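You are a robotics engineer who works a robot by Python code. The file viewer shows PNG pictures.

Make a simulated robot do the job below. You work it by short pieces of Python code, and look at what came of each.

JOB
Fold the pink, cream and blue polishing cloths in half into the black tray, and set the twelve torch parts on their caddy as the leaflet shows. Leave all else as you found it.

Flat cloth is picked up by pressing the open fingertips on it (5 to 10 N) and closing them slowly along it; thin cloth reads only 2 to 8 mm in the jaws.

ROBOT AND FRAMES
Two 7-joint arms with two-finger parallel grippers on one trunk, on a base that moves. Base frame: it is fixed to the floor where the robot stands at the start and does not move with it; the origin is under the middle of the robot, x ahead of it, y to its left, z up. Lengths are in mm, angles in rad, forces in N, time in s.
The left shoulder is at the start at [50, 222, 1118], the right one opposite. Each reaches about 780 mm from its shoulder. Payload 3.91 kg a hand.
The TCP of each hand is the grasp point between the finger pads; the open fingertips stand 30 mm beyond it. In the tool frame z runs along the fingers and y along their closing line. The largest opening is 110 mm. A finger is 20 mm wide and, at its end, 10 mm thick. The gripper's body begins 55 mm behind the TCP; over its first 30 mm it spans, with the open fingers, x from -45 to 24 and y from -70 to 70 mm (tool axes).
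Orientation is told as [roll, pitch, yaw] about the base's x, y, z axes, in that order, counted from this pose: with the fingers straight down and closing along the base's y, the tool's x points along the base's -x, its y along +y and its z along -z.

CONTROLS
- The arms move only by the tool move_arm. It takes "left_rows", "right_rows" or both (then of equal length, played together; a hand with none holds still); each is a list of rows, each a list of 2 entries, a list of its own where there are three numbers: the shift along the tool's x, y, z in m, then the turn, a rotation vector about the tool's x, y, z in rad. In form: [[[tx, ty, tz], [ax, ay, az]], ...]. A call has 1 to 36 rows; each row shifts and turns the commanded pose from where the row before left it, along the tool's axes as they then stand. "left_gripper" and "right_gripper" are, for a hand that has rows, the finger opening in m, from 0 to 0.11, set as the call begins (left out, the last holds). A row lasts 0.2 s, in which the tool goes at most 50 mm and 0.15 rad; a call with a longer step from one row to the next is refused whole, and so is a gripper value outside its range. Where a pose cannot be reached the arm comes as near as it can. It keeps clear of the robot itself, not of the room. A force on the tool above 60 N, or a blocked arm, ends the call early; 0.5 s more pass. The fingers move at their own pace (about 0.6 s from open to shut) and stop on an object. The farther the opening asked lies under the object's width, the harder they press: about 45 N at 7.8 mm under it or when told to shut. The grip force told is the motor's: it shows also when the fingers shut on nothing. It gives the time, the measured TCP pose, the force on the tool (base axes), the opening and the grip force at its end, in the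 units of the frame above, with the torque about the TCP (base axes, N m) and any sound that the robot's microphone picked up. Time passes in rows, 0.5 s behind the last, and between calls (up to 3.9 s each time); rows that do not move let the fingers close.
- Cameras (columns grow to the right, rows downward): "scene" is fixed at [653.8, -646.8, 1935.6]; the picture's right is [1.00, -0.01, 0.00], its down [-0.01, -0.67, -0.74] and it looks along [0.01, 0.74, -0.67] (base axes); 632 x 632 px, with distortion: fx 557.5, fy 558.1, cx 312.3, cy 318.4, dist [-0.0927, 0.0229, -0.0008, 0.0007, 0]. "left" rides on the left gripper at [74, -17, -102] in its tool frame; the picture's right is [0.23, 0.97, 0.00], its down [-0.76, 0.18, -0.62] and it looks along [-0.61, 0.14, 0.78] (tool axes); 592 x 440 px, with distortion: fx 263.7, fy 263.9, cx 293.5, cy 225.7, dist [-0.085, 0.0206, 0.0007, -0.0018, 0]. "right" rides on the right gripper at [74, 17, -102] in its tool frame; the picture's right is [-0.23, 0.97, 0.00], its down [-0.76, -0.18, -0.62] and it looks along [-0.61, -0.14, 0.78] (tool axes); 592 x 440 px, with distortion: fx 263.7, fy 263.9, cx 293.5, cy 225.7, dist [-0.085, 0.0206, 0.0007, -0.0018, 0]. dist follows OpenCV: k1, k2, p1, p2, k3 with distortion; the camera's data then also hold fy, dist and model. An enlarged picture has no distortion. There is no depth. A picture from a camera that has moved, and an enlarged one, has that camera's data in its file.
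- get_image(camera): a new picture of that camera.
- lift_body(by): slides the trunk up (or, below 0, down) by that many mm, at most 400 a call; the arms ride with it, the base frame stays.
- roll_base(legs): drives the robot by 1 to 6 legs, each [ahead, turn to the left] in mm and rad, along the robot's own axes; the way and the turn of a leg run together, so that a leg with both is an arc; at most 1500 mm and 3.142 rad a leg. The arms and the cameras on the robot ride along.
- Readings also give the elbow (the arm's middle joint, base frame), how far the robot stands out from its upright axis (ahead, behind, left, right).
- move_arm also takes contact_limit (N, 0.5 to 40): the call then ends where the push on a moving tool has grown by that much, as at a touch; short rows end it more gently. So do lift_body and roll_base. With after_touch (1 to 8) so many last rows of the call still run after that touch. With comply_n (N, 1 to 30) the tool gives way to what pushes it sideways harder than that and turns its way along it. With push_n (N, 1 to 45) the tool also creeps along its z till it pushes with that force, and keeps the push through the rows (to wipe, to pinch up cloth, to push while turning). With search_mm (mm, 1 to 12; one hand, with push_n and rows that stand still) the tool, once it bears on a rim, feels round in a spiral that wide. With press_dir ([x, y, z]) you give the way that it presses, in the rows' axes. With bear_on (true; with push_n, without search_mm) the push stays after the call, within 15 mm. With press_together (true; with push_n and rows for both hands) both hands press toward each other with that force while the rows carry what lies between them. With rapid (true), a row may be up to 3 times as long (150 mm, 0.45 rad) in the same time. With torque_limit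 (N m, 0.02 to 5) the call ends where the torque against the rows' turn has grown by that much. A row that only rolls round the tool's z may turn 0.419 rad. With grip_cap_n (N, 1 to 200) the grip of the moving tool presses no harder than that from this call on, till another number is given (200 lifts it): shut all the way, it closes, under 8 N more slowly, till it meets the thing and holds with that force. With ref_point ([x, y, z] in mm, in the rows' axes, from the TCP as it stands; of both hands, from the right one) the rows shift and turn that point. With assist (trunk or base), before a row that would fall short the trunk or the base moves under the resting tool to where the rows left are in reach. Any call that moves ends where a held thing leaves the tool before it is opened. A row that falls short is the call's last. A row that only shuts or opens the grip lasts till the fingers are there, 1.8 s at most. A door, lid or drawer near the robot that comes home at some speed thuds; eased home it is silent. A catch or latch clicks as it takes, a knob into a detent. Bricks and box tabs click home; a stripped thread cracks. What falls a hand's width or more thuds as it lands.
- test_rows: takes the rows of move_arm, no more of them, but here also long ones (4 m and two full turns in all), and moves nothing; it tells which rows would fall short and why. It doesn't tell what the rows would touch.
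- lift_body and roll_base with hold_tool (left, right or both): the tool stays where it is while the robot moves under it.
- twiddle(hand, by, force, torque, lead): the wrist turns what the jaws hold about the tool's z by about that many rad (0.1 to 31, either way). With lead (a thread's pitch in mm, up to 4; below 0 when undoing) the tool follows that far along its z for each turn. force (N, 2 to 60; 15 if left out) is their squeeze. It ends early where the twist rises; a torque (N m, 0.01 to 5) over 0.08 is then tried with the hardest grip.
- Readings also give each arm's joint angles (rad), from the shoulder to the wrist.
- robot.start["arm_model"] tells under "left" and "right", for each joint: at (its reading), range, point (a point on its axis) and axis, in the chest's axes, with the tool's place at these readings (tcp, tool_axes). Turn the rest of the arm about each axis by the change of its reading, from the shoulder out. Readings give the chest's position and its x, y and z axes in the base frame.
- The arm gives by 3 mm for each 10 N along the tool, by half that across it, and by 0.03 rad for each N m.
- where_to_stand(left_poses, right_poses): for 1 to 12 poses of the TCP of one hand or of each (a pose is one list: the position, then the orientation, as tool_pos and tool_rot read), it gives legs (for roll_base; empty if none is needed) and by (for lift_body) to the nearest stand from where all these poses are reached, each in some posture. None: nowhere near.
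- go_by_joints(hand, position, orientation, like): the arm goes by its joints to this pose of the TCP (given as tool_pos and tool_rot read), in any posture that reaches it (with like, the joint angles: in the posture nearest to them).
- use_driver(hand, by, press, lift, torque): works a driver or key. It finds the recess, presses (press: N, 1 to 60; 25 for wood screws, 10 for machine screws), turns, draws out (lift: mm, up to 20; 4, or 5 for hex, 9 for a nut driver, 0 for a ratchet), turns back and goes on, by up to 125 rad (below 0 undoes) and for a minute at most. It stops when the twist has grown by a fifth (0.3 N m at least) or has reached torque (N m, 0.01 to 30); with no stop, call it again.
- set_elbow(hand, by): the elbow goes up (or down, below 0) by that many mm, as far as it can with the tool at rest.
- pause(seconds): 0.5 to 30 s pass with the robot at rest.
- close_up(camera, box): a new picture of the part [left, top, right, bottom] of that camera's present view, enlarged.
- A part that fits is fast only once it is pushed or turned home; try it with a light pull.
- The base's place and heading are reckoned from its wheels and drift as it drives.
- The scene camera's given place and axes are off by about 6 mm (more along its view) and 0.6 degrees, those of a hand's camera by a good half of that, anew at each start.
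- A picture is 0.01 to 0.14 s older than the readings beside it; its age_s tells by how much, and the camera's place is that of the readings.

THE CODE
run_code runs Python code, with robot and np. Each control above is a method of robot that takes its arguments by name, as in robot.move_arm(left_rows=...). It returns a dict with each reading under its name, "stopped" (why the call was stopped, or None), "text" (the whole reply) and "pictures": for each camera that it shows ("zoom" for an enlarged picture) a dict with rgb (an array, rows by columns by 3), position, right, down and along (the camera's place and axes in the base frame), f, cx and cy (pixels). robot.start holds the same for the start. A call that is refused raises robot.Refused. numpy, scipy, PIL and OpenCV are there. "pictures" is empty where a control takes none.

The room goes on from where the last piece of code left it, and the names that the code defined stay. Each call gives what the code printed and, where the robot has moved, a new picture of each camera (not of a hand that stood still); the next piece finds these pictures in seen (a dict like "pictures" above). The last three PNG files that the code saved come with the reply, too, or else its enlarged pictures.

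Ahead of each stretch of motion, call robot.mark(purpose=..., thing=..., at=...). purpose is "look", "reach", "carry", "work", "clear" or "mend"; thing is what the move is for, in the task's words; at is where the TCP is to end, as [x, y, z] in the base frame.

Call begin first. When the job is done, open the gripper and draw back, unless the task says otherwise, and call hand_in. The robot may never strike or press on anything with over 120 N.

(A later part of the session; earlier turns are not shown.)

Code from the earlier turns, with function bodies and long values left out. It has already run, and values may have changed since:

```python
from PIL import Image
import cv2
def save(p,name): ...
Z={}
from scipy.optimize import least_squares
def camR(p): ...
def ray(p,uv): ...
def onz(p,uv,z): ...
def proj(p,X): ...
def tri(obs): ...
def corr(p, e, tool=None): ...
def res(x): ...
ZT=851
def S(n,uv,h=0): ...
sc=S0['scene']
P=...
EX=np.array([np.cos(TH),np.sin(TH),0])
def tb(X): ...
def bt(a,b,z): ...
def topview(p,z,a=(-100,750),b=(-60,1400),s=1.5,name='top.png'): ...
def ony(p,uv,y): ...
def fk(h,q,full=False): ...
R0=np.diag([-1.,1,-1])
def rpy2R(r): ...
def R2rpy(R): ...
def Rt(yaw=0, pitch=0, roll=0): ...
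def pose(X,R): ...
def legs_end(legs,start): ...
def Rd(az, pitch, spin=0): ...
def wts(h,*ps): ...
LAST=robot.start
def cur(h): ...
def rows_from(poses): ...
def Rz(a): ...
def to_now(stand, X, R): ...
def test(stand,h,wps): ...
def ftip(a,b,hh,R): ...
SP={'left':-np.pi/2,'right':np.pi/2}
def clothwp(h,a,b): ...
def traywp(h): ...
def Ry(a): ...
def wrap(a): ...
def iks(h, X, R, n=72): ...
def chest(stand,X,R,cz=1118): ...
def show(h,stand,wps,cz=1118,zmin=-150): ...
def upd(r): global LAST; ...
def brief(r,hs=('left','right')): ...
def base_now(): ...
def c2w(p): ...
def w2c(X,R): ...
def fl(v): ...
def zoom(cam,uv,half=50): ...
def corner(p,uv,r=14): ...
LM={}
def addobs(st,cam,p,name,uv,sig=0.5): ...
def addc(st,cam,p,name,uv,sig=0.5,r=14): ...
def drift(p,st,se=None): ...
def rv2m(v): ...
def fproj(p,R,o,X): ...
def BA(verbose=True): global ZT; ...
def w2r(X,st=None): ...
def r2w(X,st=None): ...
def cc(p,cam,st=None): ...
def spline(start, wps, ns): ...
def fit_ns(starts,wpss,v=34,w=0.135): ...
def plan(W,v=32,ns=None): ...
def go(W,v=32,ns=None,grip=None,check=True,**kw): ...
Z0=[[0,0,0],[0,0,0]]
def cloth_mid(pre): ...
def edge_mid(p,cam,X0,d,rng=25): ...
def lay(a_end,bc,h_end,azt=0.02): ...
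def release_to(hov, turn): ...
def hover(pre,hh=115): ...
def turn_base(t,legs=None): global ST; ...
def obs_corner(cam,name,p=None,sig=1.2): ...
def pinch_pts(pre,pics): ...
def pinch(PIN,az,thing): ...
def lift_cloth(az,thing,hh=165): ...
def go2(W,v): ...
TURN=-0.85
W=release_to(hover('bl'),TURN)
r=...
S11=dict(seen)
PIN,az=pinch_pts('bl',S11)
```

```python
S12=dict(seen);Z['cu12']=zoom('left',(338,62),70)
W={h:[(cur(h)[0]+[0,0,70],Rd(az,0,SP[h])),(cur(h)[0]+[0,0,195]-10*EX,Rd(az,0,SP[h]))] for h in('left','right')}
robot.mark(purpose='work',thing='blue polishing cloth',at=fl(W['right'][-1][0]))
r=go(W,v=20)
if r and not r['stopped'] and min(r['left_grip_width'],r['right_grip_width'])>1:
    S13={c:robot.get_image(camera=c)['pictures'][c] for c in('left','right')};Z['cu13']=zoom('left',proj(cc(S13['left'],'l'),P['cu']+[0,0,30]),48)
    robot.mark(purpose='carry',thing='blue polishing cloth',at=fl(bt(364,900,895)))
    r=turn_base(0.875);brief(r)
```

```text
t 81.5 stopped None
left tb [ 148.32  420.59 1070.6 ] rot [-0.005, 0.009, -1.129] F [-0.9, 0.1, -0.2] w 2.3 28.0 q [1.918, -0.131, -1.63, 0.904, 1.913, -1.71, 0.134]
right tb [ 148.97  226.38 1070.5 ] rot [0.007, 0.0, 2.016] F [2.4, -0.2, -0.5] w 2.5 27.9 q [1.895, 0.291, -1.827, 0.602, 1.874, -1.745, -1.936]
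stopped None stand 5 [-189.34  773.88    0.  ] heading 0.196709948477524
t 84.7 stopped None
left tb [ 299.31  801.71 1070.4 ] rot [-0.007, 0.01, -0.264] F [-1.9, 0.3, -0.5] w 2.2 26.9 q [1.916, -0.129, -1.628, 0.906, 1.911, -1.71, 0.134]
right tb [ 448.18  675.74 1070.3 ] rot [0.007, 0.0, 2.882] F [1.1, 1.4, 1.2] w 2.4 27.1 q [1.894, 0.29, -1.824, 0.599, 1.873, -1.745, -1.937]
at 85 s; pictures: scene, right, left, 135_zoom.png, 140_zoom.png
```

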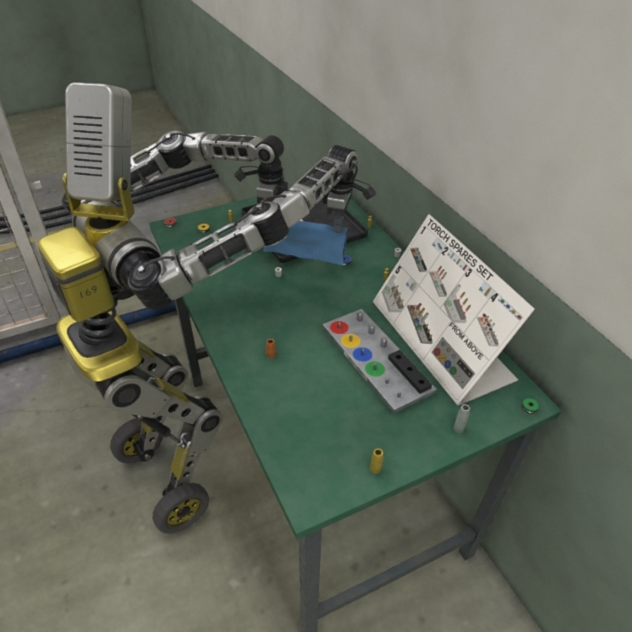

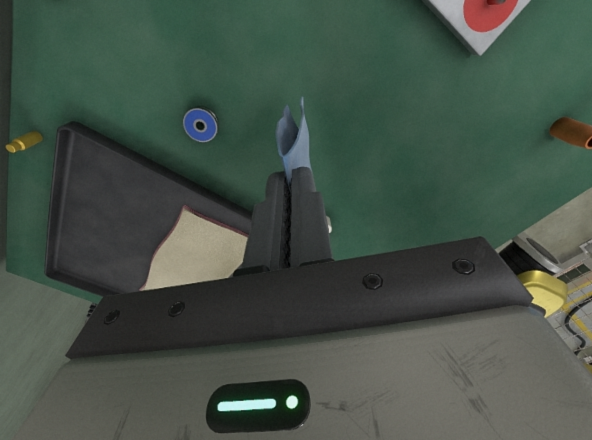

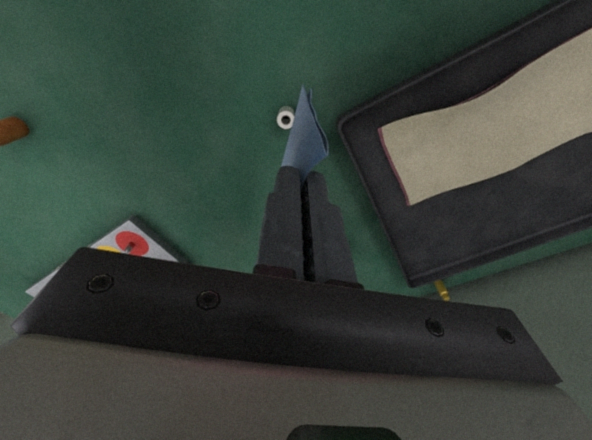

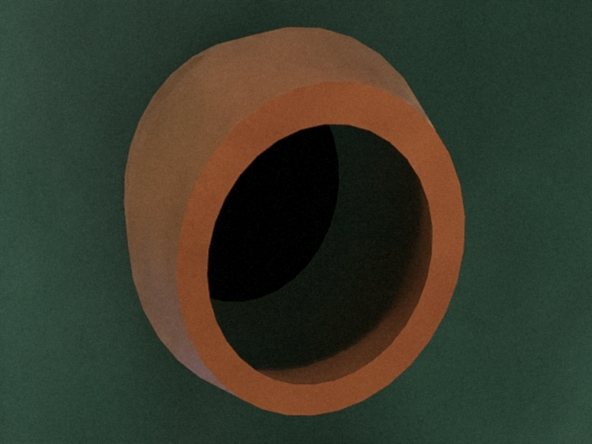

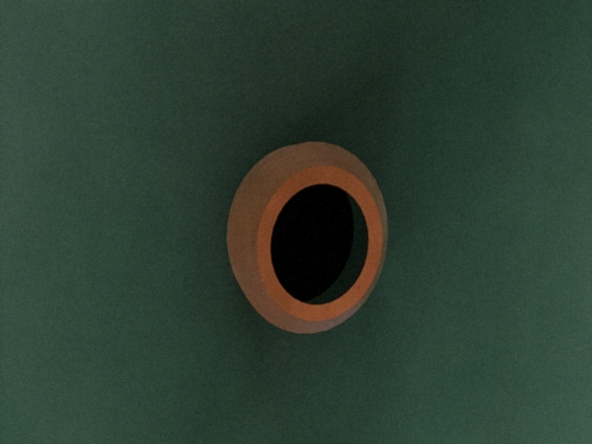

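```python
S14=dict(seen);Z['tipB14']=zoom('right',(30,140),48);Z['blue14']=zoom('right',(200,125),48)
print([tb(onz(cc(S14['left'],'l'),uv,ZT+5)).round() for uv in [(378,127),(408,206)]],tb(onz(cc(S14['right'],'r'),(183,205),ZT+5)))
W=lay(380,998,18)
robot.mark(purpose='carry',thing='blue polishing cloth',at=fl(W['right'][-1][0]))
r=go2(W,v=[34,32,14,12,14,14,12])
save(zoom('scene',(290,225),65),'c.png')
```

```text
[array([366., 871., 855.]), array([495., 876., 855.])] [496.16 872.96 854.9 ]
31 rows 0.0466872817200036
t 92.1 stopped None
left tb [ 362.86 1100.56  894.4 ] rot [0.501, 0.0, -1.103] F [-0.3, 0.2, 1.0] w 2.3 27.3 q [1.578, 0.693, -1.773, 1.424, 1.297, -0.96, -0.901]
right tb [366.93 905.62 893.9 ] rot [-0.501, -0.002, 2.039] F [1.9, 1.1, 0.2] w 2.4 27.8 q [1.78, -0.028, -2.114, 1.22, 1.435, -1.066, -0.035]
at 92 s; pictures: scene, right, left, c.png
```

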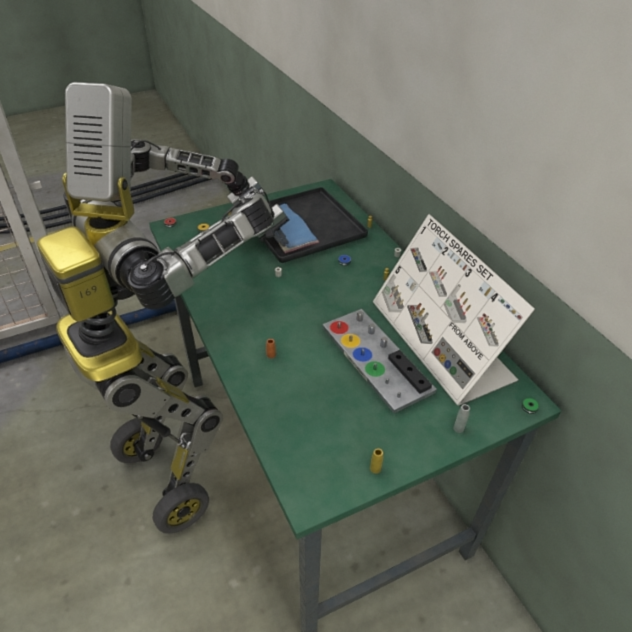

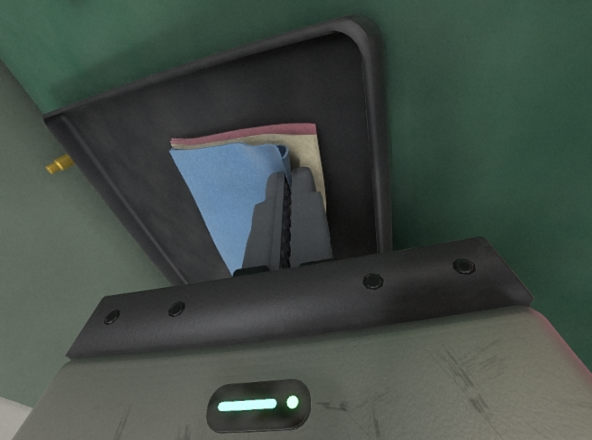

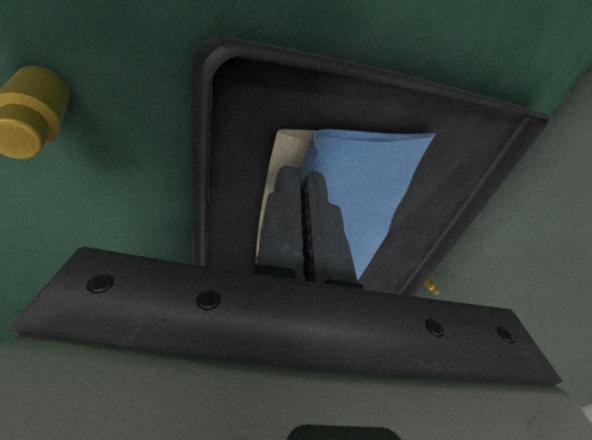

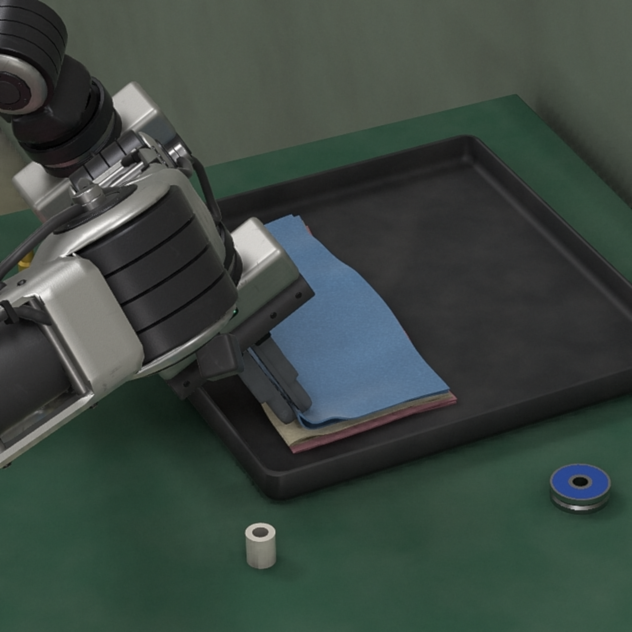

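```python
S15=dict(seen)
cadS=dict(red=(132,146),yellow=(183,205),blue=(237,267),green=(294,332),s1=(347,400),s2=(401,461),n1=(224,103),n2=(277,160),n3=(332,220),h1=(397,300),h2=(447,355),h3=(501,412))
oth=[('r','c11a',dict(s2=(191,128),s1=(301,231),green=(393,326),h3=(51,182),h2=(167,272),h1=(263,346))),('l','c11b',dict(red=(559,145),yellow=(400,338))),('l','c11c',dict(blue=(298,180),green=(205,298),s1=(132,376),n3=(497,214),h1=(347,323),h2=(274,396),yellow=(424,20)))]
for k in cadS:
    ob=[(cc(Z['cad'],'s'),cadS[k])]+[(cc(Z[n],c,4),d[k]) for c,n,d in oth if k in d]
    if len(ob)>1: X,e=tri(ob);P['c_'+k]=X;print(k,tb(X)-[0,0,ZT],e)
for k in('n1','n2'):P['c_'+k]=onz(cc(Z['cad'],'s'),cadS[k],P['c_n3'][2]);print(k,tb(P['c_'+k])-[0,0,ZT])
print('plate',tb(tri([(cc(Z['cad'],'s'),(291,354)),(cc(Z['c11a'],'r',4),(411,295)),(cc(Z['c11c'],'l',4),(183,263))])[0])-[0,0,ZT])
def height(n,base,top):
    p=cc(Z[n],'s');B=onz(p,base,ZT);o,v=ray(p,top);t=((B-o)[:2]@v[:2])/(v[:2]@v[:2]);return tb(B),(o+t*v)[2]-ZT,np.linalg.norm(B-o)/p['f']*(v@p['along'])
for k,n,b,t in [('cu','p4',(279,598),(274,519)),('brass','p5',(273,411),(288,311)),('grey','p3',(98,353),(131,247)),('tipA','p1',(457,158),(452,100)),('tipB','p2',(266,221),(271,162)),('tipC','p2',(364,537),(370,477)),('wA','p4',(322,120),(321,87)),('wB','p2',(433,393),(436,362)),('blue','p2',(117,433),(117,416)),('green','p3',(467,248),(471,232))]:print(k,height(n,b,t))
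print('cu',tri([(cc(Z['cu8'],'r',2),(275,303)),(cc(Z['cu9'],'r',2),(272,244)),(cc(Z['cu12'],'l',4),(320,253)),(cc(Z['cu13'],'l',4),(319,244))]))
print('leaf top',[tb(onz(cc(Z['leaf'],'s'),uv,z)).round() for z in(ZT+230,ZT+260,ZT+290) for uv in[(226,17),(573,321)]])
print('wall',[tb(onz(cc(sc,'s'),uv,0)).round() for uv in[(158,95),(217,185)]],[tb(onz(cc(Z['leg'],'s'),uv,0)).round() for uv in[(420,415),(560,620)]])
```

```text
red [355.62 479.38  35.81] [0.57, 0.57]
yellow [358.83 421.35  35.08] [0.23, 0.34, 0.3]
blue [361.83 362.42  35.63] [0.17, 0.17]
green [365.5  304.22  34.71] [0.38, 1.2, 0.95]
s1 [368.44 250.62  30.95] [0.57, 0.71, 0.78]
s2 [370.75 200.41  31.53] [0.31, 0.31]
n3 [428.76 366.56  42.63] [1.14, 1.14]
h1 [432.82 300.85  32.72] [0.6, 1.33, 0.88]
h2 [435.35 252.69  32.99] [0.48, 1.0, 0.72]
h3 [438.96 204.88  32.23] [0.51, 0.51]
n1 [421.11 481.87  42.63]
n2 [424.55 423.64  42.63]
plate [366.43 304.44  15.12]
cu (array([151.29, 481.03, 849.9 ]), np.float64(50.03578523777503), np.float64(0.4447938459318634))
brass (array([222.02,  58.4 , 849.9 ]), np.float64(66.53288218828402), np.float64(0.37891956207130734))
grey (array([456.5 ,  64.67, 849.9 ]), np.float64(79.98362395900449), np.float64(0.47014055111735586))
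tipA (array([ 276.96, 1135.84,  849.9 ]), np.float64(39.77516969031751), np.float64(0.5903952305272918))
tipB (array([698.85, 892.94, 849.9 ]), np.float64(40.112897537554204), np.float64(0.5799215059993347))
tipC (array([596.13, 619.73, 849.9 ]), np.float64(39.20911443021657), np.float64(0.5171735353995502))
wA (array([305.13, 783.09, 849.9 ]), np.float64(21.643069787806894), np.float64(0.5178691878155709))
wB (array([696.01, 709.56, 849.9 ]), np.float64(20.669733187694305), np.float64(0.544856753559285))
blue (array([523.22, 752.77, 849.9 ]), np.float64(11.331299660109266), np.float64(0.5366010367822949))
green (array([655.98,  35.97, 849.9 ]), np.float64(11.539935690919151), np.float64(0.48546630851830774))
cu (array([571.95, 372.06, 898.65]), [0.99, 0.42, 0.6, 0.71])
leaf top [array([ 689.,  585., 1080.]), array([ 683.,  144., 1080.]), array([ 658.,  548., 1110.]), array([ 652.,  122., 1110.]), array([ 626.,  511., 1140.]), array([ 620.,  100., 1140.])]
wall [array([ 772., 4660.,    0.]), array([ 725., 2855.,    0.])] [array([750.,  29.,   0.]), array([ 736., -322.,    0.])]
at 92 s; pictures: none, as the robot has not moved
```

```python
st=LAST['robot x, y, heading']
for pit in(0.6,0.7,0.8):
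    for sp in(0,np.pi): print('wB',pit,round(sp,1),wts('left',pose(bt(696,710,ZT+35),Rd(0,pit,sp))))
print('edge',[tb(onz(cc(S11['right'],'r',4),uv,ZT)).round() for uv in[(440,20),(436,130),(430,230)]],[tb(onz(cc(S11['left'],'l',4),uv,ZT)).round() for uv in[(130,10),(160,250)]])
def gp(a,b,hh,R,dz=18): return bt(a,b,ZT+hh)-dz*R[:,2],R
def best(stand,X,R,cz=1118,zmin=-120,h='left'):
    so=[s for s in iks(h,*chest(stand,X,R,cz),n=48) if s[2][2]>zmin];t=''
    for sg in(-1,1):
        c=[s for s in so if s[1][5]*sg>0]
        if c:m,q,e=max(c,key=lambda s:s[0]);t+=f' | m{m:.2f} {q} ez{e[2]:.0f}'
        else:t+=' | none'
    return t
HD=-1.5
for sp in(0,np.pi):
  print('spin',sp)
  for nm,b0,(a,b,hh),azz,pit in [('cu',330,(151,481,35),0,0),('brass',330,(222,58,45),0,0),('grey',330,(456,65,55),0,0),('n1',330,(421,482,50),0,0),('n3',330,(429,367,70),0,0),
    ('tipA',800,(277,1136,25),0.8,0),('tipB',860,(699,893,25),0.1,0.75),('tipC',700,(596,620,25),-0.5,0.4),('h1',700,(433,301,45),-0.3,0.4),('h3',600,(439,205,45),-0.3,0.75),('h2',600,(435,252,45),0,0),
    ('red',800,(78,1207,8),0.8,0),('blue',800,(523,753,8),0,0),('green',150,(656,36,8),0.15,0.6),('wB',740,(696,710,12),0,0.75)]:
    print(nm,best((-189,b0,HD),*gp(a,b,hh,Rd(azz,pit,sp))))
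```

```text
wB 0.6 0 (array([-183.54,  772.43]), -78, 0.0)
wB 0.6 3.1 (array([-183.54,  772.43]), -78, 0.0)
wB 0.7 0 (array([-183.54,  772.43]), -78, -100.0)
wB 0.7 3.1 (array([-183.54,  772.43]), -78, -100.0)
wB 0.8 0 (array([-183.54,  772.43]), -78, -100.0)
wB 0.8 3.1 (array([-183.54,  772.43]), -78, -100.0)
edge [array([  1., 166., 850.]), array([  1., 258., 850.]), array([  2., 389., 850.])] [array([  5., 466., 850.]), array([  2., 214., 850.])]
spin 0
cu  | m0.00 [-0.14  2.18 -2.56  2.51 -1.66 -0.86 -2.32] ez162 | m0.00 [-0.14  2.18 -2.56  2.51  1.49  0.86  0.82] ez162
brass  | m0.32 [-0.73  1.43  0.74  2.2   1.49 -1.63  2.03] ez-31 | m0.32 [-0.73  1.43  0.74  2.2  -1.66  1.63 -1.11] ez-31
grey  | m0.70 [ 1.82  0.36  1.81  1.37 -1.88 -1.31 -0.16] ez63 | m0.69 [ 0.25  1.81 -0.57  1.37 -1.27  1.32 -1.98] ez61
n1  | m0.71 [ 2.12  1.12  1.33  1.65 -1.79 -1.3  -1.26] ez63 | m0.71 [2.12 1.12 1.33 1.65 1.35 1.3  1.88] ez63
n3  | m0.73 [ 2.2   0.77  1.46  1.78 -1.96 -1.16 -1.  ] ez119 | m0.73 [2.2  0.77 1.46 1.78 1.18 1.16 2.14] ez119
tipA  | m0.56 [ 1.53  1.73  1.73  1.57 -1.58 -1.45 -1.  ] ez-1 | m0.56 [1.53 1.73 1.73 1.57 1.56 1.45 2.15] ez-1
tipB  | m0.71 [ 2.1   1.21  1.85  1.01 -1.53 -0.44 -0.95] ez40 | m0.71 [2.1  1.21 1.85 1.01 1.62 0.44 2.2 ] ez40
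tipC  | m0.80 [ 1.67  0.87  1.76  1.29 -1.32 -1.19 -1.26] ez13 | m0.80 [1.67 0.87 1.76 1.29 1.83 1.19 1.88] ez13
h1  | m0.66 [ 1.58  1.38 -1.69  1.43  1.2  -1.35  1.31] ez-2 | m0.66 [ 1.58  1.38 -1.69  1.43 -1.94  1.35 -1.83] ez-2
h3  | m0.70 [ 1.61  1.43 -1.85  1.67  0.78 -1.31  1.64] ez-3 | m0.50 [ 1.61  1.43 -1.85  1.67 -2.36  1.31 -1.5 ] ez-3
h2  | m0.67 [ 1.79  0.29  1.9   1.19 -1.92 -1.3   0.1 ] ez55 | m0.51 [ 1.71  1.41 -1.79  1.19 -1.52  1.5  -1.87] ez5
red  | m0.35 [ 1.62  2.22  1.68  1.55 -1.55 -1.43 -1.47] ez-11 | m0.35 [1.62 2.22 1.68 1.55 1.6  1.43 1.67] ez-11
blue  | m0.77 [ 1.92  0.89  1.79  1.3  -1.94 -1.17 -0.59] ez54 | m0.50 [1.56 0.84 1.75 1.3  1.53 1.4  2.5 ] ez-5
green  | m0.92 [ 1.03  0.72  1.6   1.1  -0.96 -1.08 -0.16] ez-109 | m0.77 [ 0.84  1.8  -1.48  1.1  -1.74  0.78 -1.91] ez34
wB  | m0.75 [ 0.92  0.9   1.82  1.04 -0.7  -0.96 -0.6 ] ez-106 | m0.69 [ 0.36  1.87 -1.6   1.04 -1.24  0.21 -2.2 ] ez65
spin 3.141592653589793
cu  | m0.00 [-0.14  2.18 -2.56  2.51 -1.66 -0.86  0.82] ez162 | m0.00 [-0.14  2.18 -2.56  2.51  1.49  0.86 -2.32] ez162
brass  | m0.32 [-0.73  1.43  0.74  2.2   1.49 -1.63 -1.11] ez-31 | m0.32 [-0.73  1.43  0.74  2.2  -1.66  1.63  2.03] ez-31
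grey  | m0.69 [ 0.25  1.81 -0.57  1.37  1.87 -1.32 -1.98] ez61 | m0.70 [ 1.82  0.36  1.81  1.37  1.27  1.31 -0.16] ez63
n1  | m0.71 [ 2.12  1.12  1.33  1.65 -1.79 -1.3   1.88] ez63 | m0.71 [ 2.12  1.12  1.33  1.65  1.35  1.3  -1.26] ez63
n3  | m0.73 [ 2.2   0.77  1.46  1.78 -1.96 -1.16  2.14] ez119 | m0.73 [ 2.2   0.77  1.46  1.78  1.18  1.16 -1.  ] ez119
tipA  | m0.56 [ 1.53  1.73  1.73  1.57 -1.58 -1.45  2.15] ez-1 | m0.56 [ 1.53  1.73  1.73  1.57  1.56  1.45 -1.  ] ez-1
tipB  | m0.71 [ 2.1   1.21  1.85  1.01 -1.53 -0.44  2.2 ] ez40 | m0.71 [ 2.1   1.21  1.85  1.01  1.62  0.44 -0.95] ez40
tipC  | m0.80 [ 1.67  0.87  1.76  1.29 -1.32 -1.19  1.88] ez13 | m0.80 [ 1.67  0.87  1.76  1.29  1.83  1.19 -1.26] ez13
h1  | m0.66 [ 1.58  1.38 -1.69  1.43  1.2  -1.35 -1.83] ez-2 | m0.66 [ 1.58  1.38 -1.69  1.43 -1.94  1.35  1.31] ez-2
h3  | m0.70 [ 1.61  1.43 -1.85  1.67  0.78 -1.31 -1.5 ] ez-3 | m0.50 [ 1.61  1.43 -1.85  1.67 -2.36  1.31  1.64] ez-3
h2  | m0.51 [ 1.71  1.41 -1.79  1.19  1.62 -1.5  -1.87] ez5 | m0.67 [1.79 0.29 1.9  1.19 1.22 1.3  0.1 ] ez55
red  | m0.35 [ 1.62  2.22  1.68  1.55 -1.55 -1.43  1.67] ez-11 | m0.35 [ 1.62  2.22  1.68  1.55  1.6   1.43 -1.47] ez-11
blue  | m0.50 [ 1.56  0.84  1.75  1.3  -1.61 -1.4   2.5 ] ez-5 | m0.77 [ 1.92  0.89  1.79  1.3   1.21  1.17 -0.59] ez54
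green  | m0.77 [ 0.84  1.8  -1.48  1.1   1.4  -0.78 -1.91] ez34 | m0.86 [ 1.21  0.73  1.7   1.1   2.    0.96 -0.24] ez-76
wB  | m0.69 [ 0.36  1.87 -1.6   1.04  1.9  -0.21 -2.2 ] ez65 | m0.69 [ 0.36  1.87 -1.6   1.04 -1.24  0.21  0.94] ez65
at 92 s; pictures: scene
```

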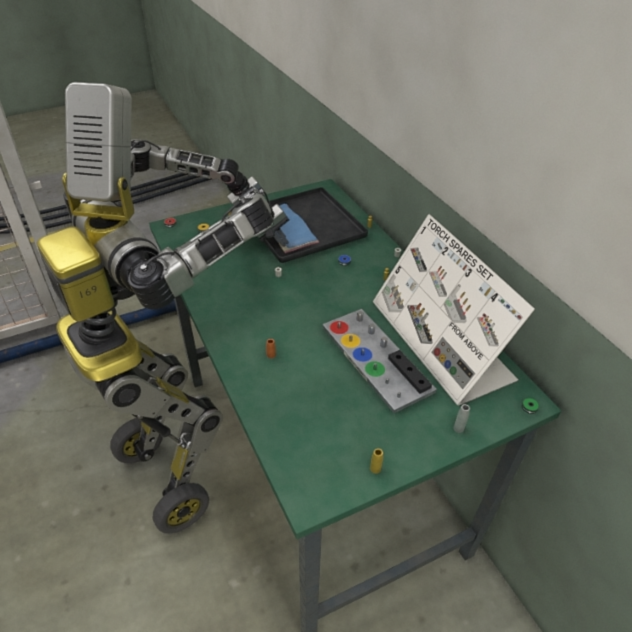

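```python
TURN=-1.557;PI=np.pi
P['cu']=np.r_[571.95,372.06,ZT]
RN=Rd(-0.7,0,PI)
c=np.r_[LAST['chest position'][:2],0];hd=base_now()[2]
hovR=(c+Rz(hd+TURN)@[330,-200,1010],Rz(hd+TURN)@Rz(1.57)@R0)
hovL=(w2r(P['cu'])+[0,0,30+95],RN)
W=release_to({'left':hovL,'right':hovR},TURN)
W['left'][3]=(W['left'][3][0]+[0,0,10],W['left'][3][1])
robot.mark(purpose='clear',thing='blue polishing cloth',at=fl(W['left'][-1][0]))
r=go(W,ns=[2,2,2,3,10],grip=20)
if r and not r['stopped']:
    Z['tray_done']=zoom('scene',(290,225),65)
    robot.mark(purpose='reach',thing='copper nozzle',at=fl(hovL[0]))
    r=turn_base(TURN);brief(r);print(r['stands out'])
save(Z['tray_done'],'c.png');save(zoom('scene',(150,330),100),'b.png')
```

```text
t 96.4 stopped None
left tb [ 106.14 1113.77  975.4 ] rot [0.002, -0.004, -1.84] F [-1.9, 0.0, -2.3] w 20.3 0.1 q [1.841, 1.204, -1.707, 2.147, 1.717, -1.616, -1.552]
right tb [ 175.29  646.7  1011.7 ] rot [0.0, 0.002, 2.213] F [1.5, 0.5, 0.0] w 20.4 0.1 q [2.206, 0.969, -1.963, 2.234, 1.934, -1.48, -0.386]
stopped None stand 6 [-189.2   773.71    0.  ] heading -1.3381954778854745
t 100.5 stopped None
left tb [162.99 492.69 975.  ] rot [0.0, -0.004, 2.902] F [-0.6, 2.0, -1.9] w 20.3 0.2 q [1.84, 1.206, -1.705, 2.145, 1.717, -1.616, -1.56]
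right tb [-301.94  406.68 1011.5 ] rot [0.0, 0.002, 0.677] F [0.4, -2.0, 0.4] w 20.4 0.1 q [2.206, 0.967, -1.963, 2.234, 1.934, -1.478, -0.382]
[430.0, 290.0, 560.0, 520.0]
at 101 s; pictures: scene, right, left, c.png, b.png
```

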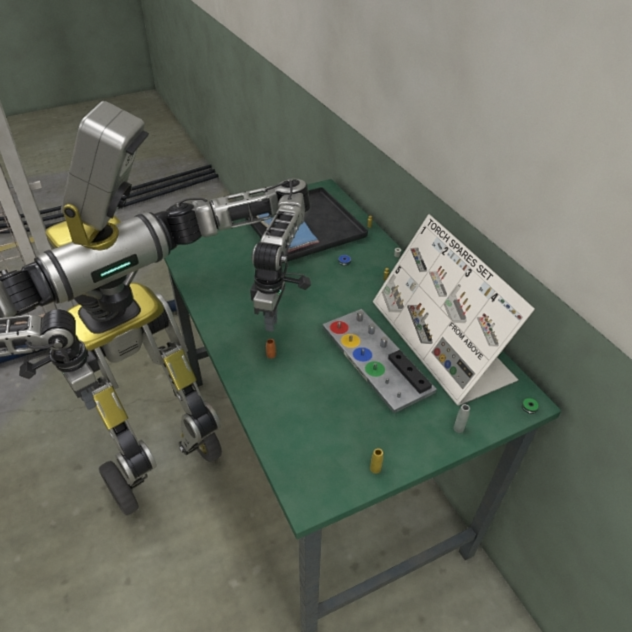

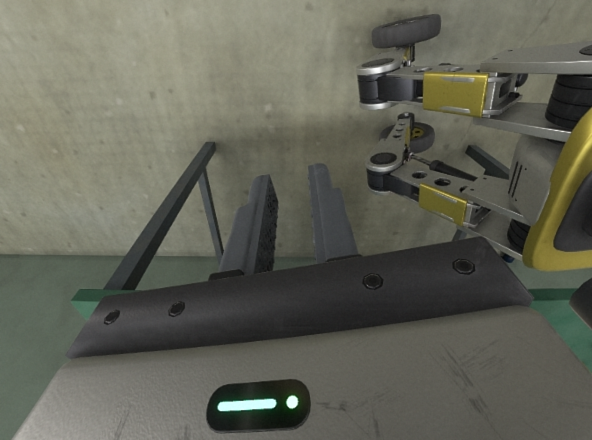

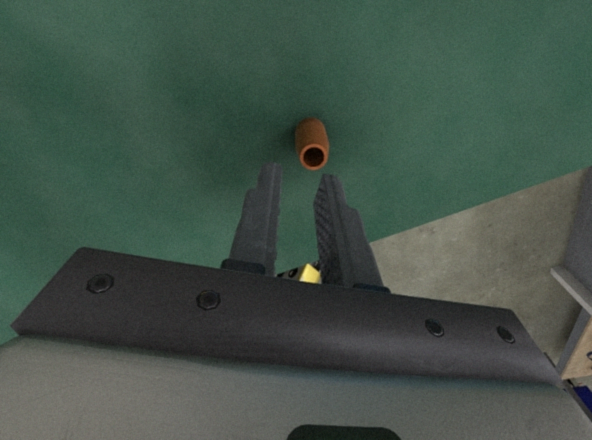

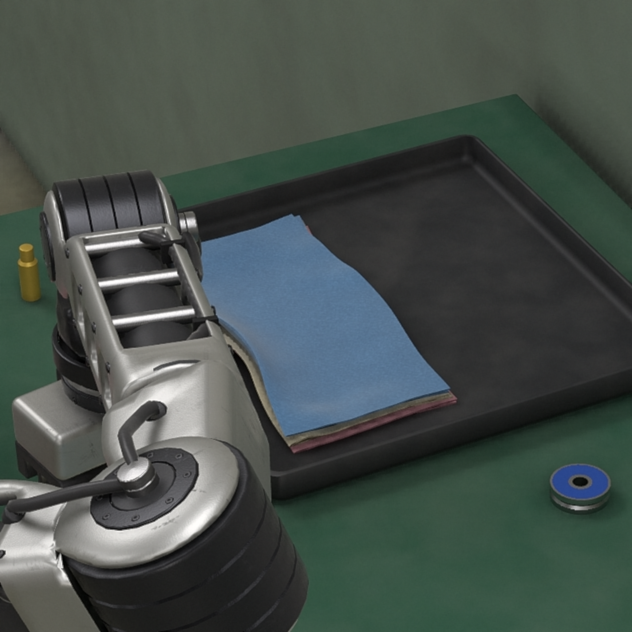

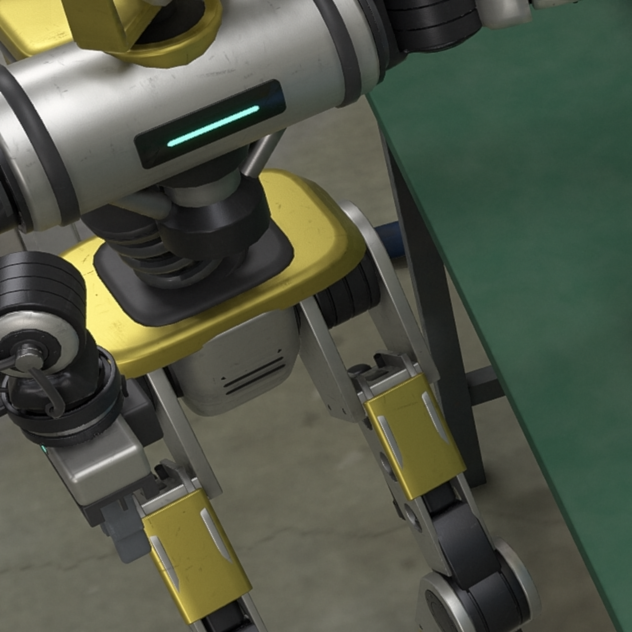

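```python
S16=dict(seen)
def circ3(C,r,th,n=None):
    if n is None: e1,e2=np.array([1.,0,0]),np.array([0,1.,0])
    else: e1=np.cross(n,[0,1,0]);e1/=np.linalg.norm(e1);e2=np.cross(n,e1)
    return np.asarray(C)+r*(np.cos(th)[:,None]*e1+np.sin(th)[:,None]*e2)
def sample(im,uv): return cv2.remap(im,uv[...,0].astype(np.float32),uv[...,1].astype(np.float32),cv2.INTER_LINEAR,borderMode=cv2.BORDER_REPLICATE)
def fit_circle(p,C,r,w=(14,6,3),fixr=False,mask=None,draw=None,blur=1.3,n=None,pol=None):
    im=cv2.GaussianBlur(np.asarray(p['rgb']).astype(np.float32),(0,0),blur);H,Wd=im.shape[:2];C=np.array(C,float);th=np.linspace(0,2*np.pi,120,endpoint=False)
    for ww in w:
        uv=proj(p,circ3(C,r,th,n));t=np.roll(uv,-1,0)-np.roll(uv,1,0);nn=np.c_[t[:,1],-t[:,0]];nn/=np.linalg.norm(nn,axis=1)[:,None]
        nn*=np.sign(np.sum(nn*(uv-uv.mean(0)),1))[:,None]
        s=np.arange(-ww,ww+.01,.25);g=np.gradient(sample(im,uv[:,None]+s[None,:,None]*nn[:,None]),axis=1)*4
        g=np.linalg.norm(g,axis=2) if pol is None else np.maximum(g@np.asarray(pol,float),0)
        k=g.argmax(1);e=uv+s[k][:,None]*nn;ok=(k>0)&(k<len(s)-1)&(e>3).all(1)&(e[:,0]<Wd-3)&(e[:,1]<H-3)&(g.max(1)>0.25*np.percentile(g.max(1),75))
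        if mask is not None: ok&=mask(e,th)
        f=lambda v:np.sum((proj(p,circ3([v[0],v[1],C[2]],r if fixr else v[2],th[ok],n))-e[ok])*nn[ok],1)
        so=least_squares(f,[C[0],C[1]]+([] if fixr else [r]),loss='cauchy',f_scale=max(ww/6,0.6));C[:2]=so.x[:2];r=r if fixr else so.x[2]
    if draw is not None:
        for a in proj(p,circ3(C,r,th[::3],n)):cv2.circle(draw,(int(round(a[0])),int(round(a[1]))),1,(0,255,255),-1)
        a=proj(p,C);cv2.drawMarker(draw,(int(round(a[0])),int(round(a[1]))),(255,0,255),cv2.MARKER_CROSS,8)
    return C,r,int((np.abs(so.fun)<1.2).sum())
def img(p): return np.ascontiguousarray(np.asarray(p['rgb']).astype(np.uint8).copy())
def mont(ims,name,cols=2,sc=1):
    H=max(i.shape[0] for i in ims);Wd=max(i.shape[1] for i in ims);rows=-(-len(ims)//cols);M=np.zeros((rows*H,cols*Wd,3),np.uint8)
    for k,i in enumerate(ims):M[k//cols*H:k//cols*H+i.shape[0],k%cols*Wd:k%cols*Wd+i.shape[1]]=i
    Image.fromarray(cv2.resize(M,None,fx=sc,fy=sc,interpolation=cv2.INTER_AREA)).save(name)
def addcirc(st,cam,z,name,C,r,sig=1.5,**kw):
    p=cc(z,cam,st);C,r,n=fit_circle(p,C,r,**kw);addobs(st,cam[0],z,name,proj(p,C),sig);print(name,st,cam,tb(C)-[0,0,ZT],'r %.2f'%r,n);return C,r
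Z['cu16']=zoom('left',(313,150),48)
LM['cu']=[P['cu']+[0,0,49],None];ims=[]
for st,cam,n,uv in[(2,'r','cu8',(275,303)),(2,'r','cu9',(272,244)),(4,'l','cu12',(320,253)),(4,'l','cu13',(319,244)),(6,'l','cu16',None),(0,'s','p4',(274,519))]:
    p=cc(Z[n],cam,st);uv=proj(p,onz(cc(S16['left'],'l'),(313,156),ZT+49)) if uv is None else uv
    d=img(p);addcirc(st,cam,Z[n],'cu',onz(p,uv,ZT+49),7.5,draw=d,pol=[1,0,0],w=(12,5,3) if cam!='s' else (4,3));ims.append(d)
mont(ims,'a.png',3,0.8);BA();print(tb(LM['cu'][0])-[0,0,ZT],tb(w2r(LM['cu'][0])))
zz=cc(zoom('scene',(150,330),100),'s')
for uv in[(365,250),(352,205),(330,195)]:print([tb(onz(zz,uv,z)).round() for z in(750,800,850)])
```

```text
cu 2 r [152.76 482.04  49.  ] r 7.61 120
cu 2 r [151.76 481.47  49.  ] r 7.46 120
cu 4 l [151.28 481.66  49.  ] r 7.63 120
cu 4 l [150.95 481.78  49.  ] r 7.44 120
cu 6 l [148.07 480.81  49.  ] r 7.49 120
cu 0 s [151.5  481.97  49.  ] r 7.29 120
ZT 849.9682099960091 SE {4: array([-0.53, -1.  , -0.57]), 5: array([-0., -0., -0.]), 6: array([ 0.16, -3.16, -0.11])}
[[ 4.54 -0.12 -2.31 -0.86  0.36 -0.27]
 [-1.77  0.15  7.41 -0.03 -0.14  0.21]
 [ 1.24  1.38 -5.13 -0.03 -0.05  0.29]]
rms 0.420158858404229 []
[151.09 480.75  50.26] [152.87 484.33 900.23]
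[array([-46., 899., 750.]), array([-53., 842., 800.]), array([-60., 784., 850.])]
[array([-39., 975., 750.]), array([-47., 914., 800.]), array([-54., 853., 850.])]
[array([ -56., 1002.,  750.]), array([-63., 940., 800.]), array([-69., 877., 850.])]
at 101 s; pictures: a.png
```

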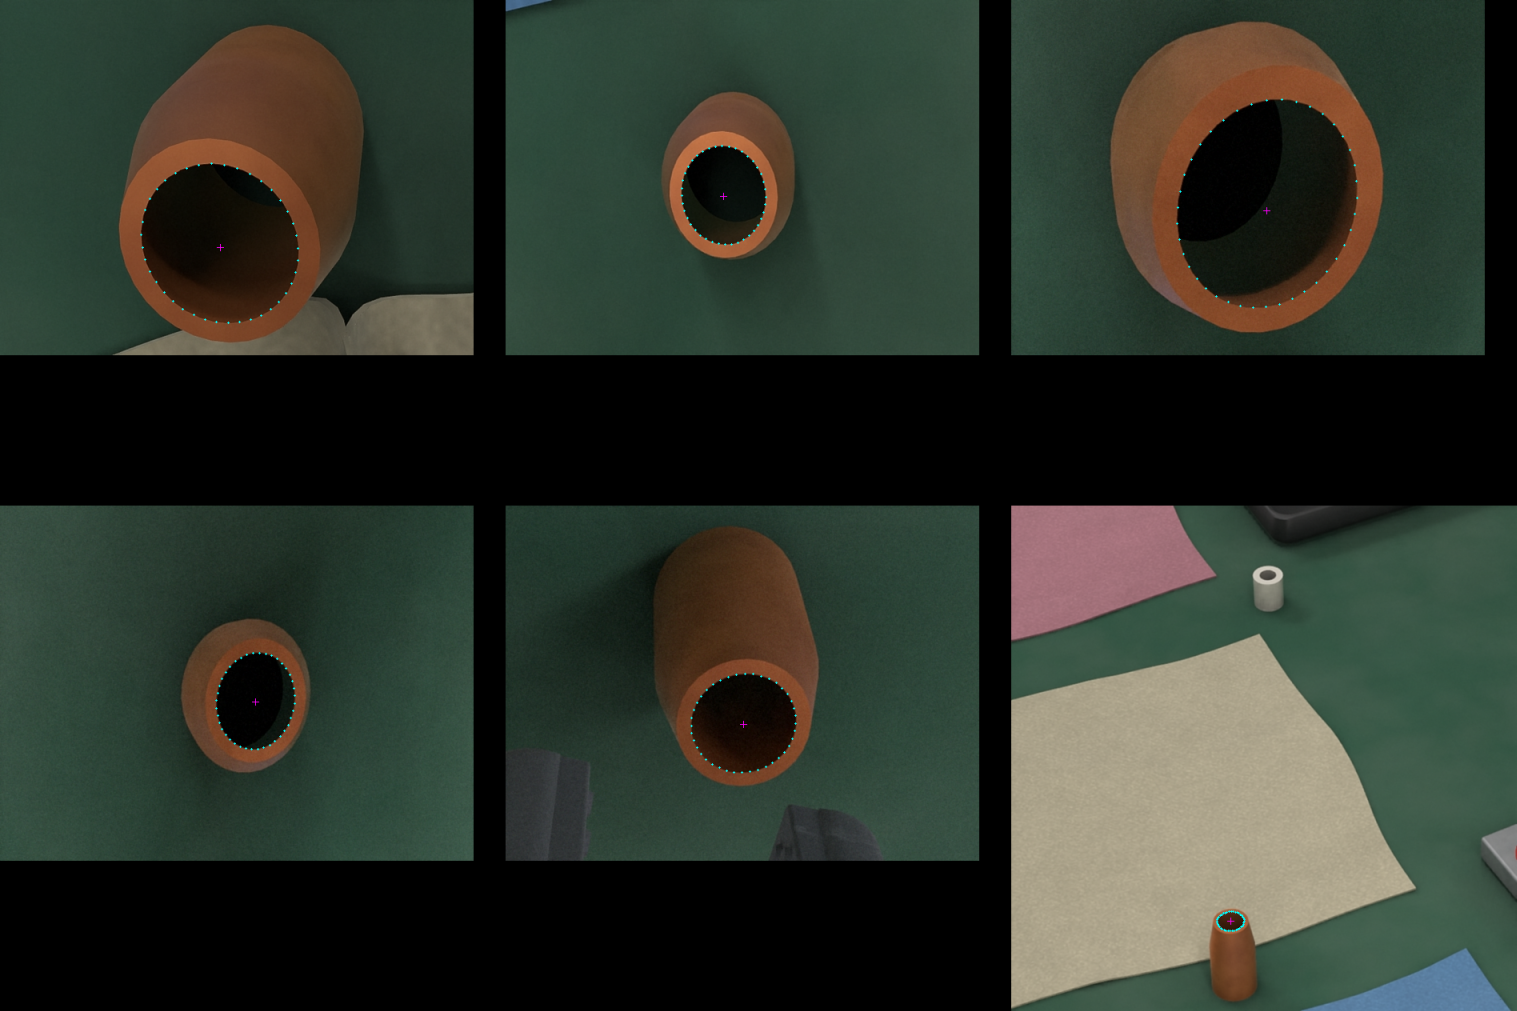

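```python
def grip(w,cap=None,n=1):
    kw={} if cap is None else dict(grip_cap_n=cap)
    r=upd(robot.move_arm(left_rows=[Z0]*n,left_gripper=w/1000,**kw));brief(r,['left']);return r
X=w2r(LM['cu'][0])
robot.mark(purpose='reach',thing='copper nozzle',at=fl(np.r_[X[:2],ZT+42]))
r=go({'left':[(np.r_[X[:2],ZT+92],RN),(np.r_[X[:2],ZT+42],RN)]},ns=[3,4],grip=46)
Z['cu17']=zoom('left',(305,190),90)
p=cc(Z['cu17'],'l');d=img(p);C,rr,n=fit_circle(p,LM['cu'][0],7.5,w=(25,8,3),pol=[1,0,0],draw=d);X,R=cur('left');print('in tool',R.T@(w2r(C)-X),rr,n);Image.fromarray(d).save('a.png')
```

```text
t 102.2 stopped None
left tb [152.73 483.96 892.2 ] rot [0.0, -0.002, 2.885] F [-0.5, -0.2, -0.1] w 46.3 0.0 q [1.644, 1.157, -1.789, 2.135, 1.518, -1.428, -1.536]
in tool [-0.34 -0.32 -8.03] 7.427522957293514 120
at 102 s; pictures: scene, left, a.png
```

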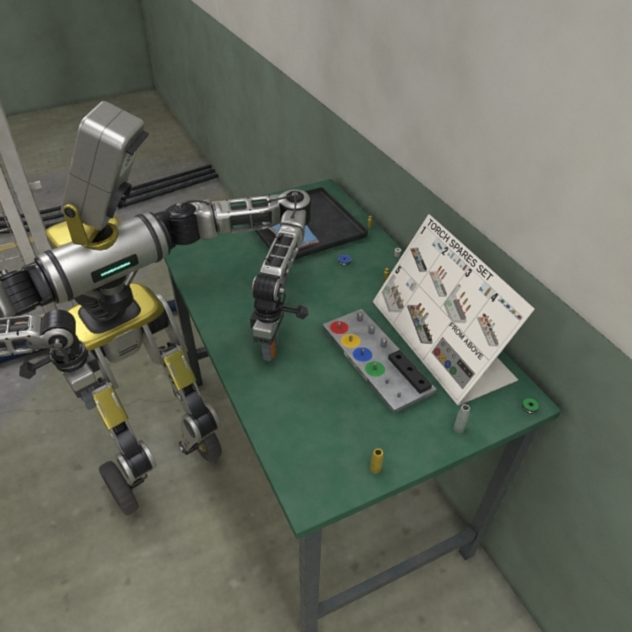

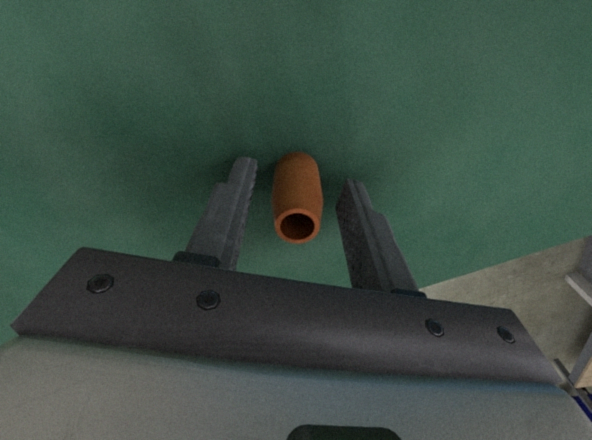

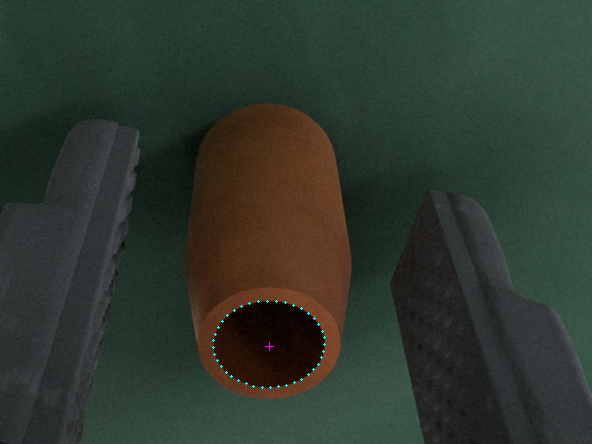

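```python
addobs(6,'l',Z['cu17'],'cu',proj(p,C),1.5)
def inhand(Cw,r,half=80,pol=None,name='a.png',w=(20,6,3),**kw):
    p0=cc(robot.get_image(camera='left')['pictures']['left'],'l');z=zoom('left',proj(p0,Cw),half);p=cc(z,'l');d=img(p)
    C,rr,n=fit_circle(p,Cw,r,w=w,pol=pol,draw=d,**kw);X,R=cur('left');Image.fromarray(d).save(name)
    T=R.T@(w2r(C)-X);print('in tool',T,'r %.2f'%rr,n);return T,z
robot.mark(purpose='reach',thing='copper nozzle',at=fl(cur('left')[0]))
r=grip(0,25)
T,Z['cu18']=inhand(LM['cu'][0],7.45,pol=[1,0,0])
X,R=cur('left');HOLD=dict(top=T,bot=T+R.T@[0,0,ZT-LM['cu'][0][2]],R=R.copy());print(HOLD)
def at_part(Bw,R): return w2r(Bw)-R@HOLD['bot'],R
N1=P['c_n1'].copy()
wp=[(X+[0,0,45],RN),at_part(np.r_[N1[:2],ZT+64]-32*EX,RN)]
robot.mark(purpose='carry',thing='copper nozzle',at=fl(at_part(np.r_[N1[:2],ZT+15],RN)[0]))
r=go({'left':wp},ns=[3,8])
```

```text
t 103.6 stopped None
left tb [152.77 484.05 892.  ] rot [0.0, -0.002, 2.883] F [-0.9, 0.2, -0.2] w 24.2 22.1 q [1.644, 1.157, -1.789, 2.135, 1.517, -1.428, -1.536]
in tool [-0.4   0.99 -8.23] r 7.43 120
{'top': array([-0.4 ,  0.99, -8.23]), 'bot': array([-0.3 ,  0.99, 42.03]), 'R': array([[ 0.97, -0.26, -0.  ],
       [-0.26, -0.97,  0.  ],
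       [-0.  , -0.  , -1.  ]])}
t 106.2 stopped None
left tb [392.09 488.   955.9 ] rot [0.0, 0.007, 2.894] F [-0.1, 0.6, 0.1] w 24.2 21.6 q [1.798, 1.37, -1.751, 1.499, 1.607, -1.611, -2.381]
at 106 s; pictures: scene, left, a.png
```

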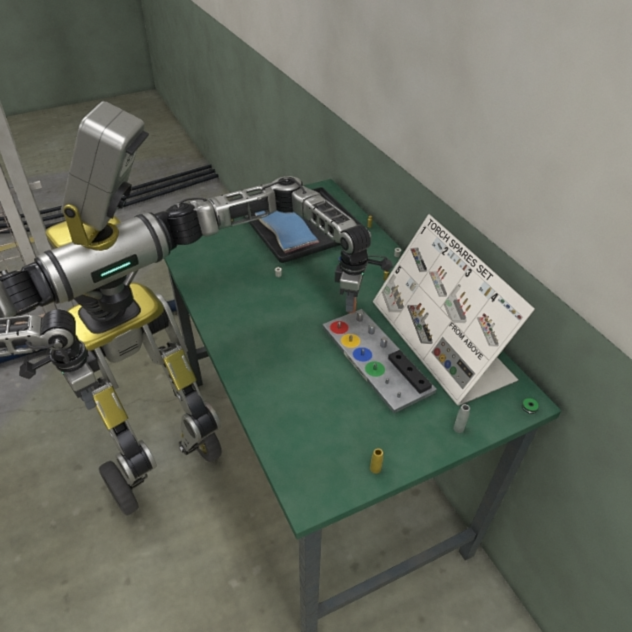

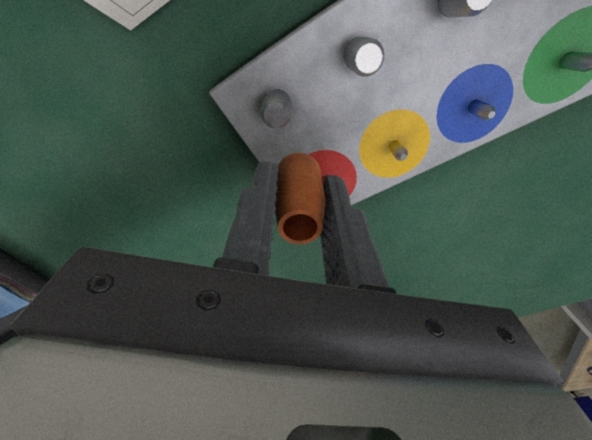

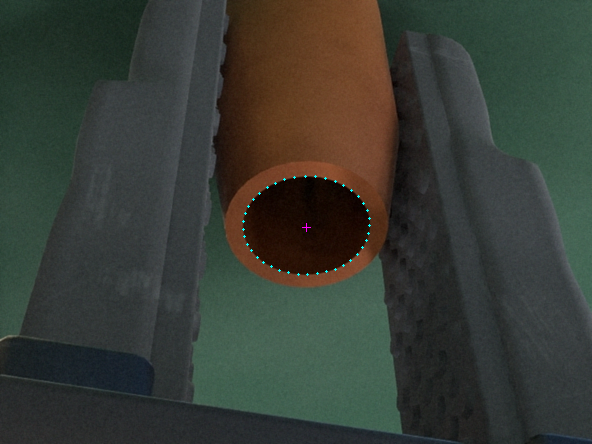

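```python
S19=dict(seen)
for n,uv,hf in[('n1',(275,108),48),('n2',(364,57),48),('yellow',(396,143),52),('blue',(475,103),56)]:Z['19'+n]=zoom('left',uv,hf)
ims={}
def DD(n):
    if n not in ims:ims[n]=img(Z[n])
    return ims[n]
for k in('red','yellow','blue','green'):LM['d_'+k]=[np.r_[P['c_'+k][:2],ZT+15],None]
for k,views in dict(red=[(0,'s','cad'),(4,'l','c11b')],yellow=[(0,'s','cad'),(4,'l','c11b'),(6,'l','19yellow')],blue=[(0,'s','cad'),(4,'l','c11c'),(4,'r','c11a'),(6,'l','19blue')],green=[(0,'s','cad'),(4,'l','c11c'),(4,'r','c11a')]).items():
    for st,cam,n in views: addcirc(st,cam,Z[n],'d_'+k,LM['d_'+k][0],24.5,sig=1.0,draw=DD(n),w=(22,8,3) if cam!='s' else (8,4,2))
BA()
for k in('red','yellow','blue','green'):print(k,tb(LM['d_'+k][0])-[0,0,ZT])
mont(list(ims.values()),'a.png',3,0.7);mont([img(Z['19n1']),img(Z['19n2'])],'b.png')
```

```text
d_red 0 s [355.59 479.67  15.  ] r 25.95 120
d_red 4 l [356.98 477.51  15.  ] r 26.35 99
d_yellow 0 s [359.   421.39  15.  ] r 26.05 120
d_yellow 4 l [360.43 418.58  15.  ] r 26.36 118
d_yellow 6 l [355.16 419.66  15.  ] r 26.45 119
d_blue 0 s [362.33 362.98  15.  ] r 26.04 120
d_blue 4 l [363.82 359.68  15.  ] r 26.36 116
d_blue 4 r [363.31 361.7   15.  ] r 26.12 88
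d_blue 6 l [358.94 360.6   15.  ] r 26.46 120
d_green 0 s [365.78 304.59  15.  ] r 26.05 120
d_green 4 l [367.17 300.79  15.  ] r 26.36 116
d_green 4 r [366.88 303.3   15.  ] r 26.17 116
ZT 850.0259569511664 SE {4: array([-1.13, -0.92, -0.52]), 5: array([ 0.,  0., -0.]), 6: array([ 0.62, -1.84, -0.32])}
[[ 4.05 -0.11  2.11 -0.87  0.34 -0.3 ]
 [-1.95 -0.04  8.24 -0.03 -0.18  0.21]
 [ 1.42  1.47 -4.31 -0.04  0.02  0.19]]
rms 0.4408274990058376 []
red [353.26 477.8   17.32]
yellow [356.47 419.75  17.56]
blue [359.88 361.66  17.36]
green [363.53 303.5   17.2 ]
at 106 s; pictures: a.png, b.png
```

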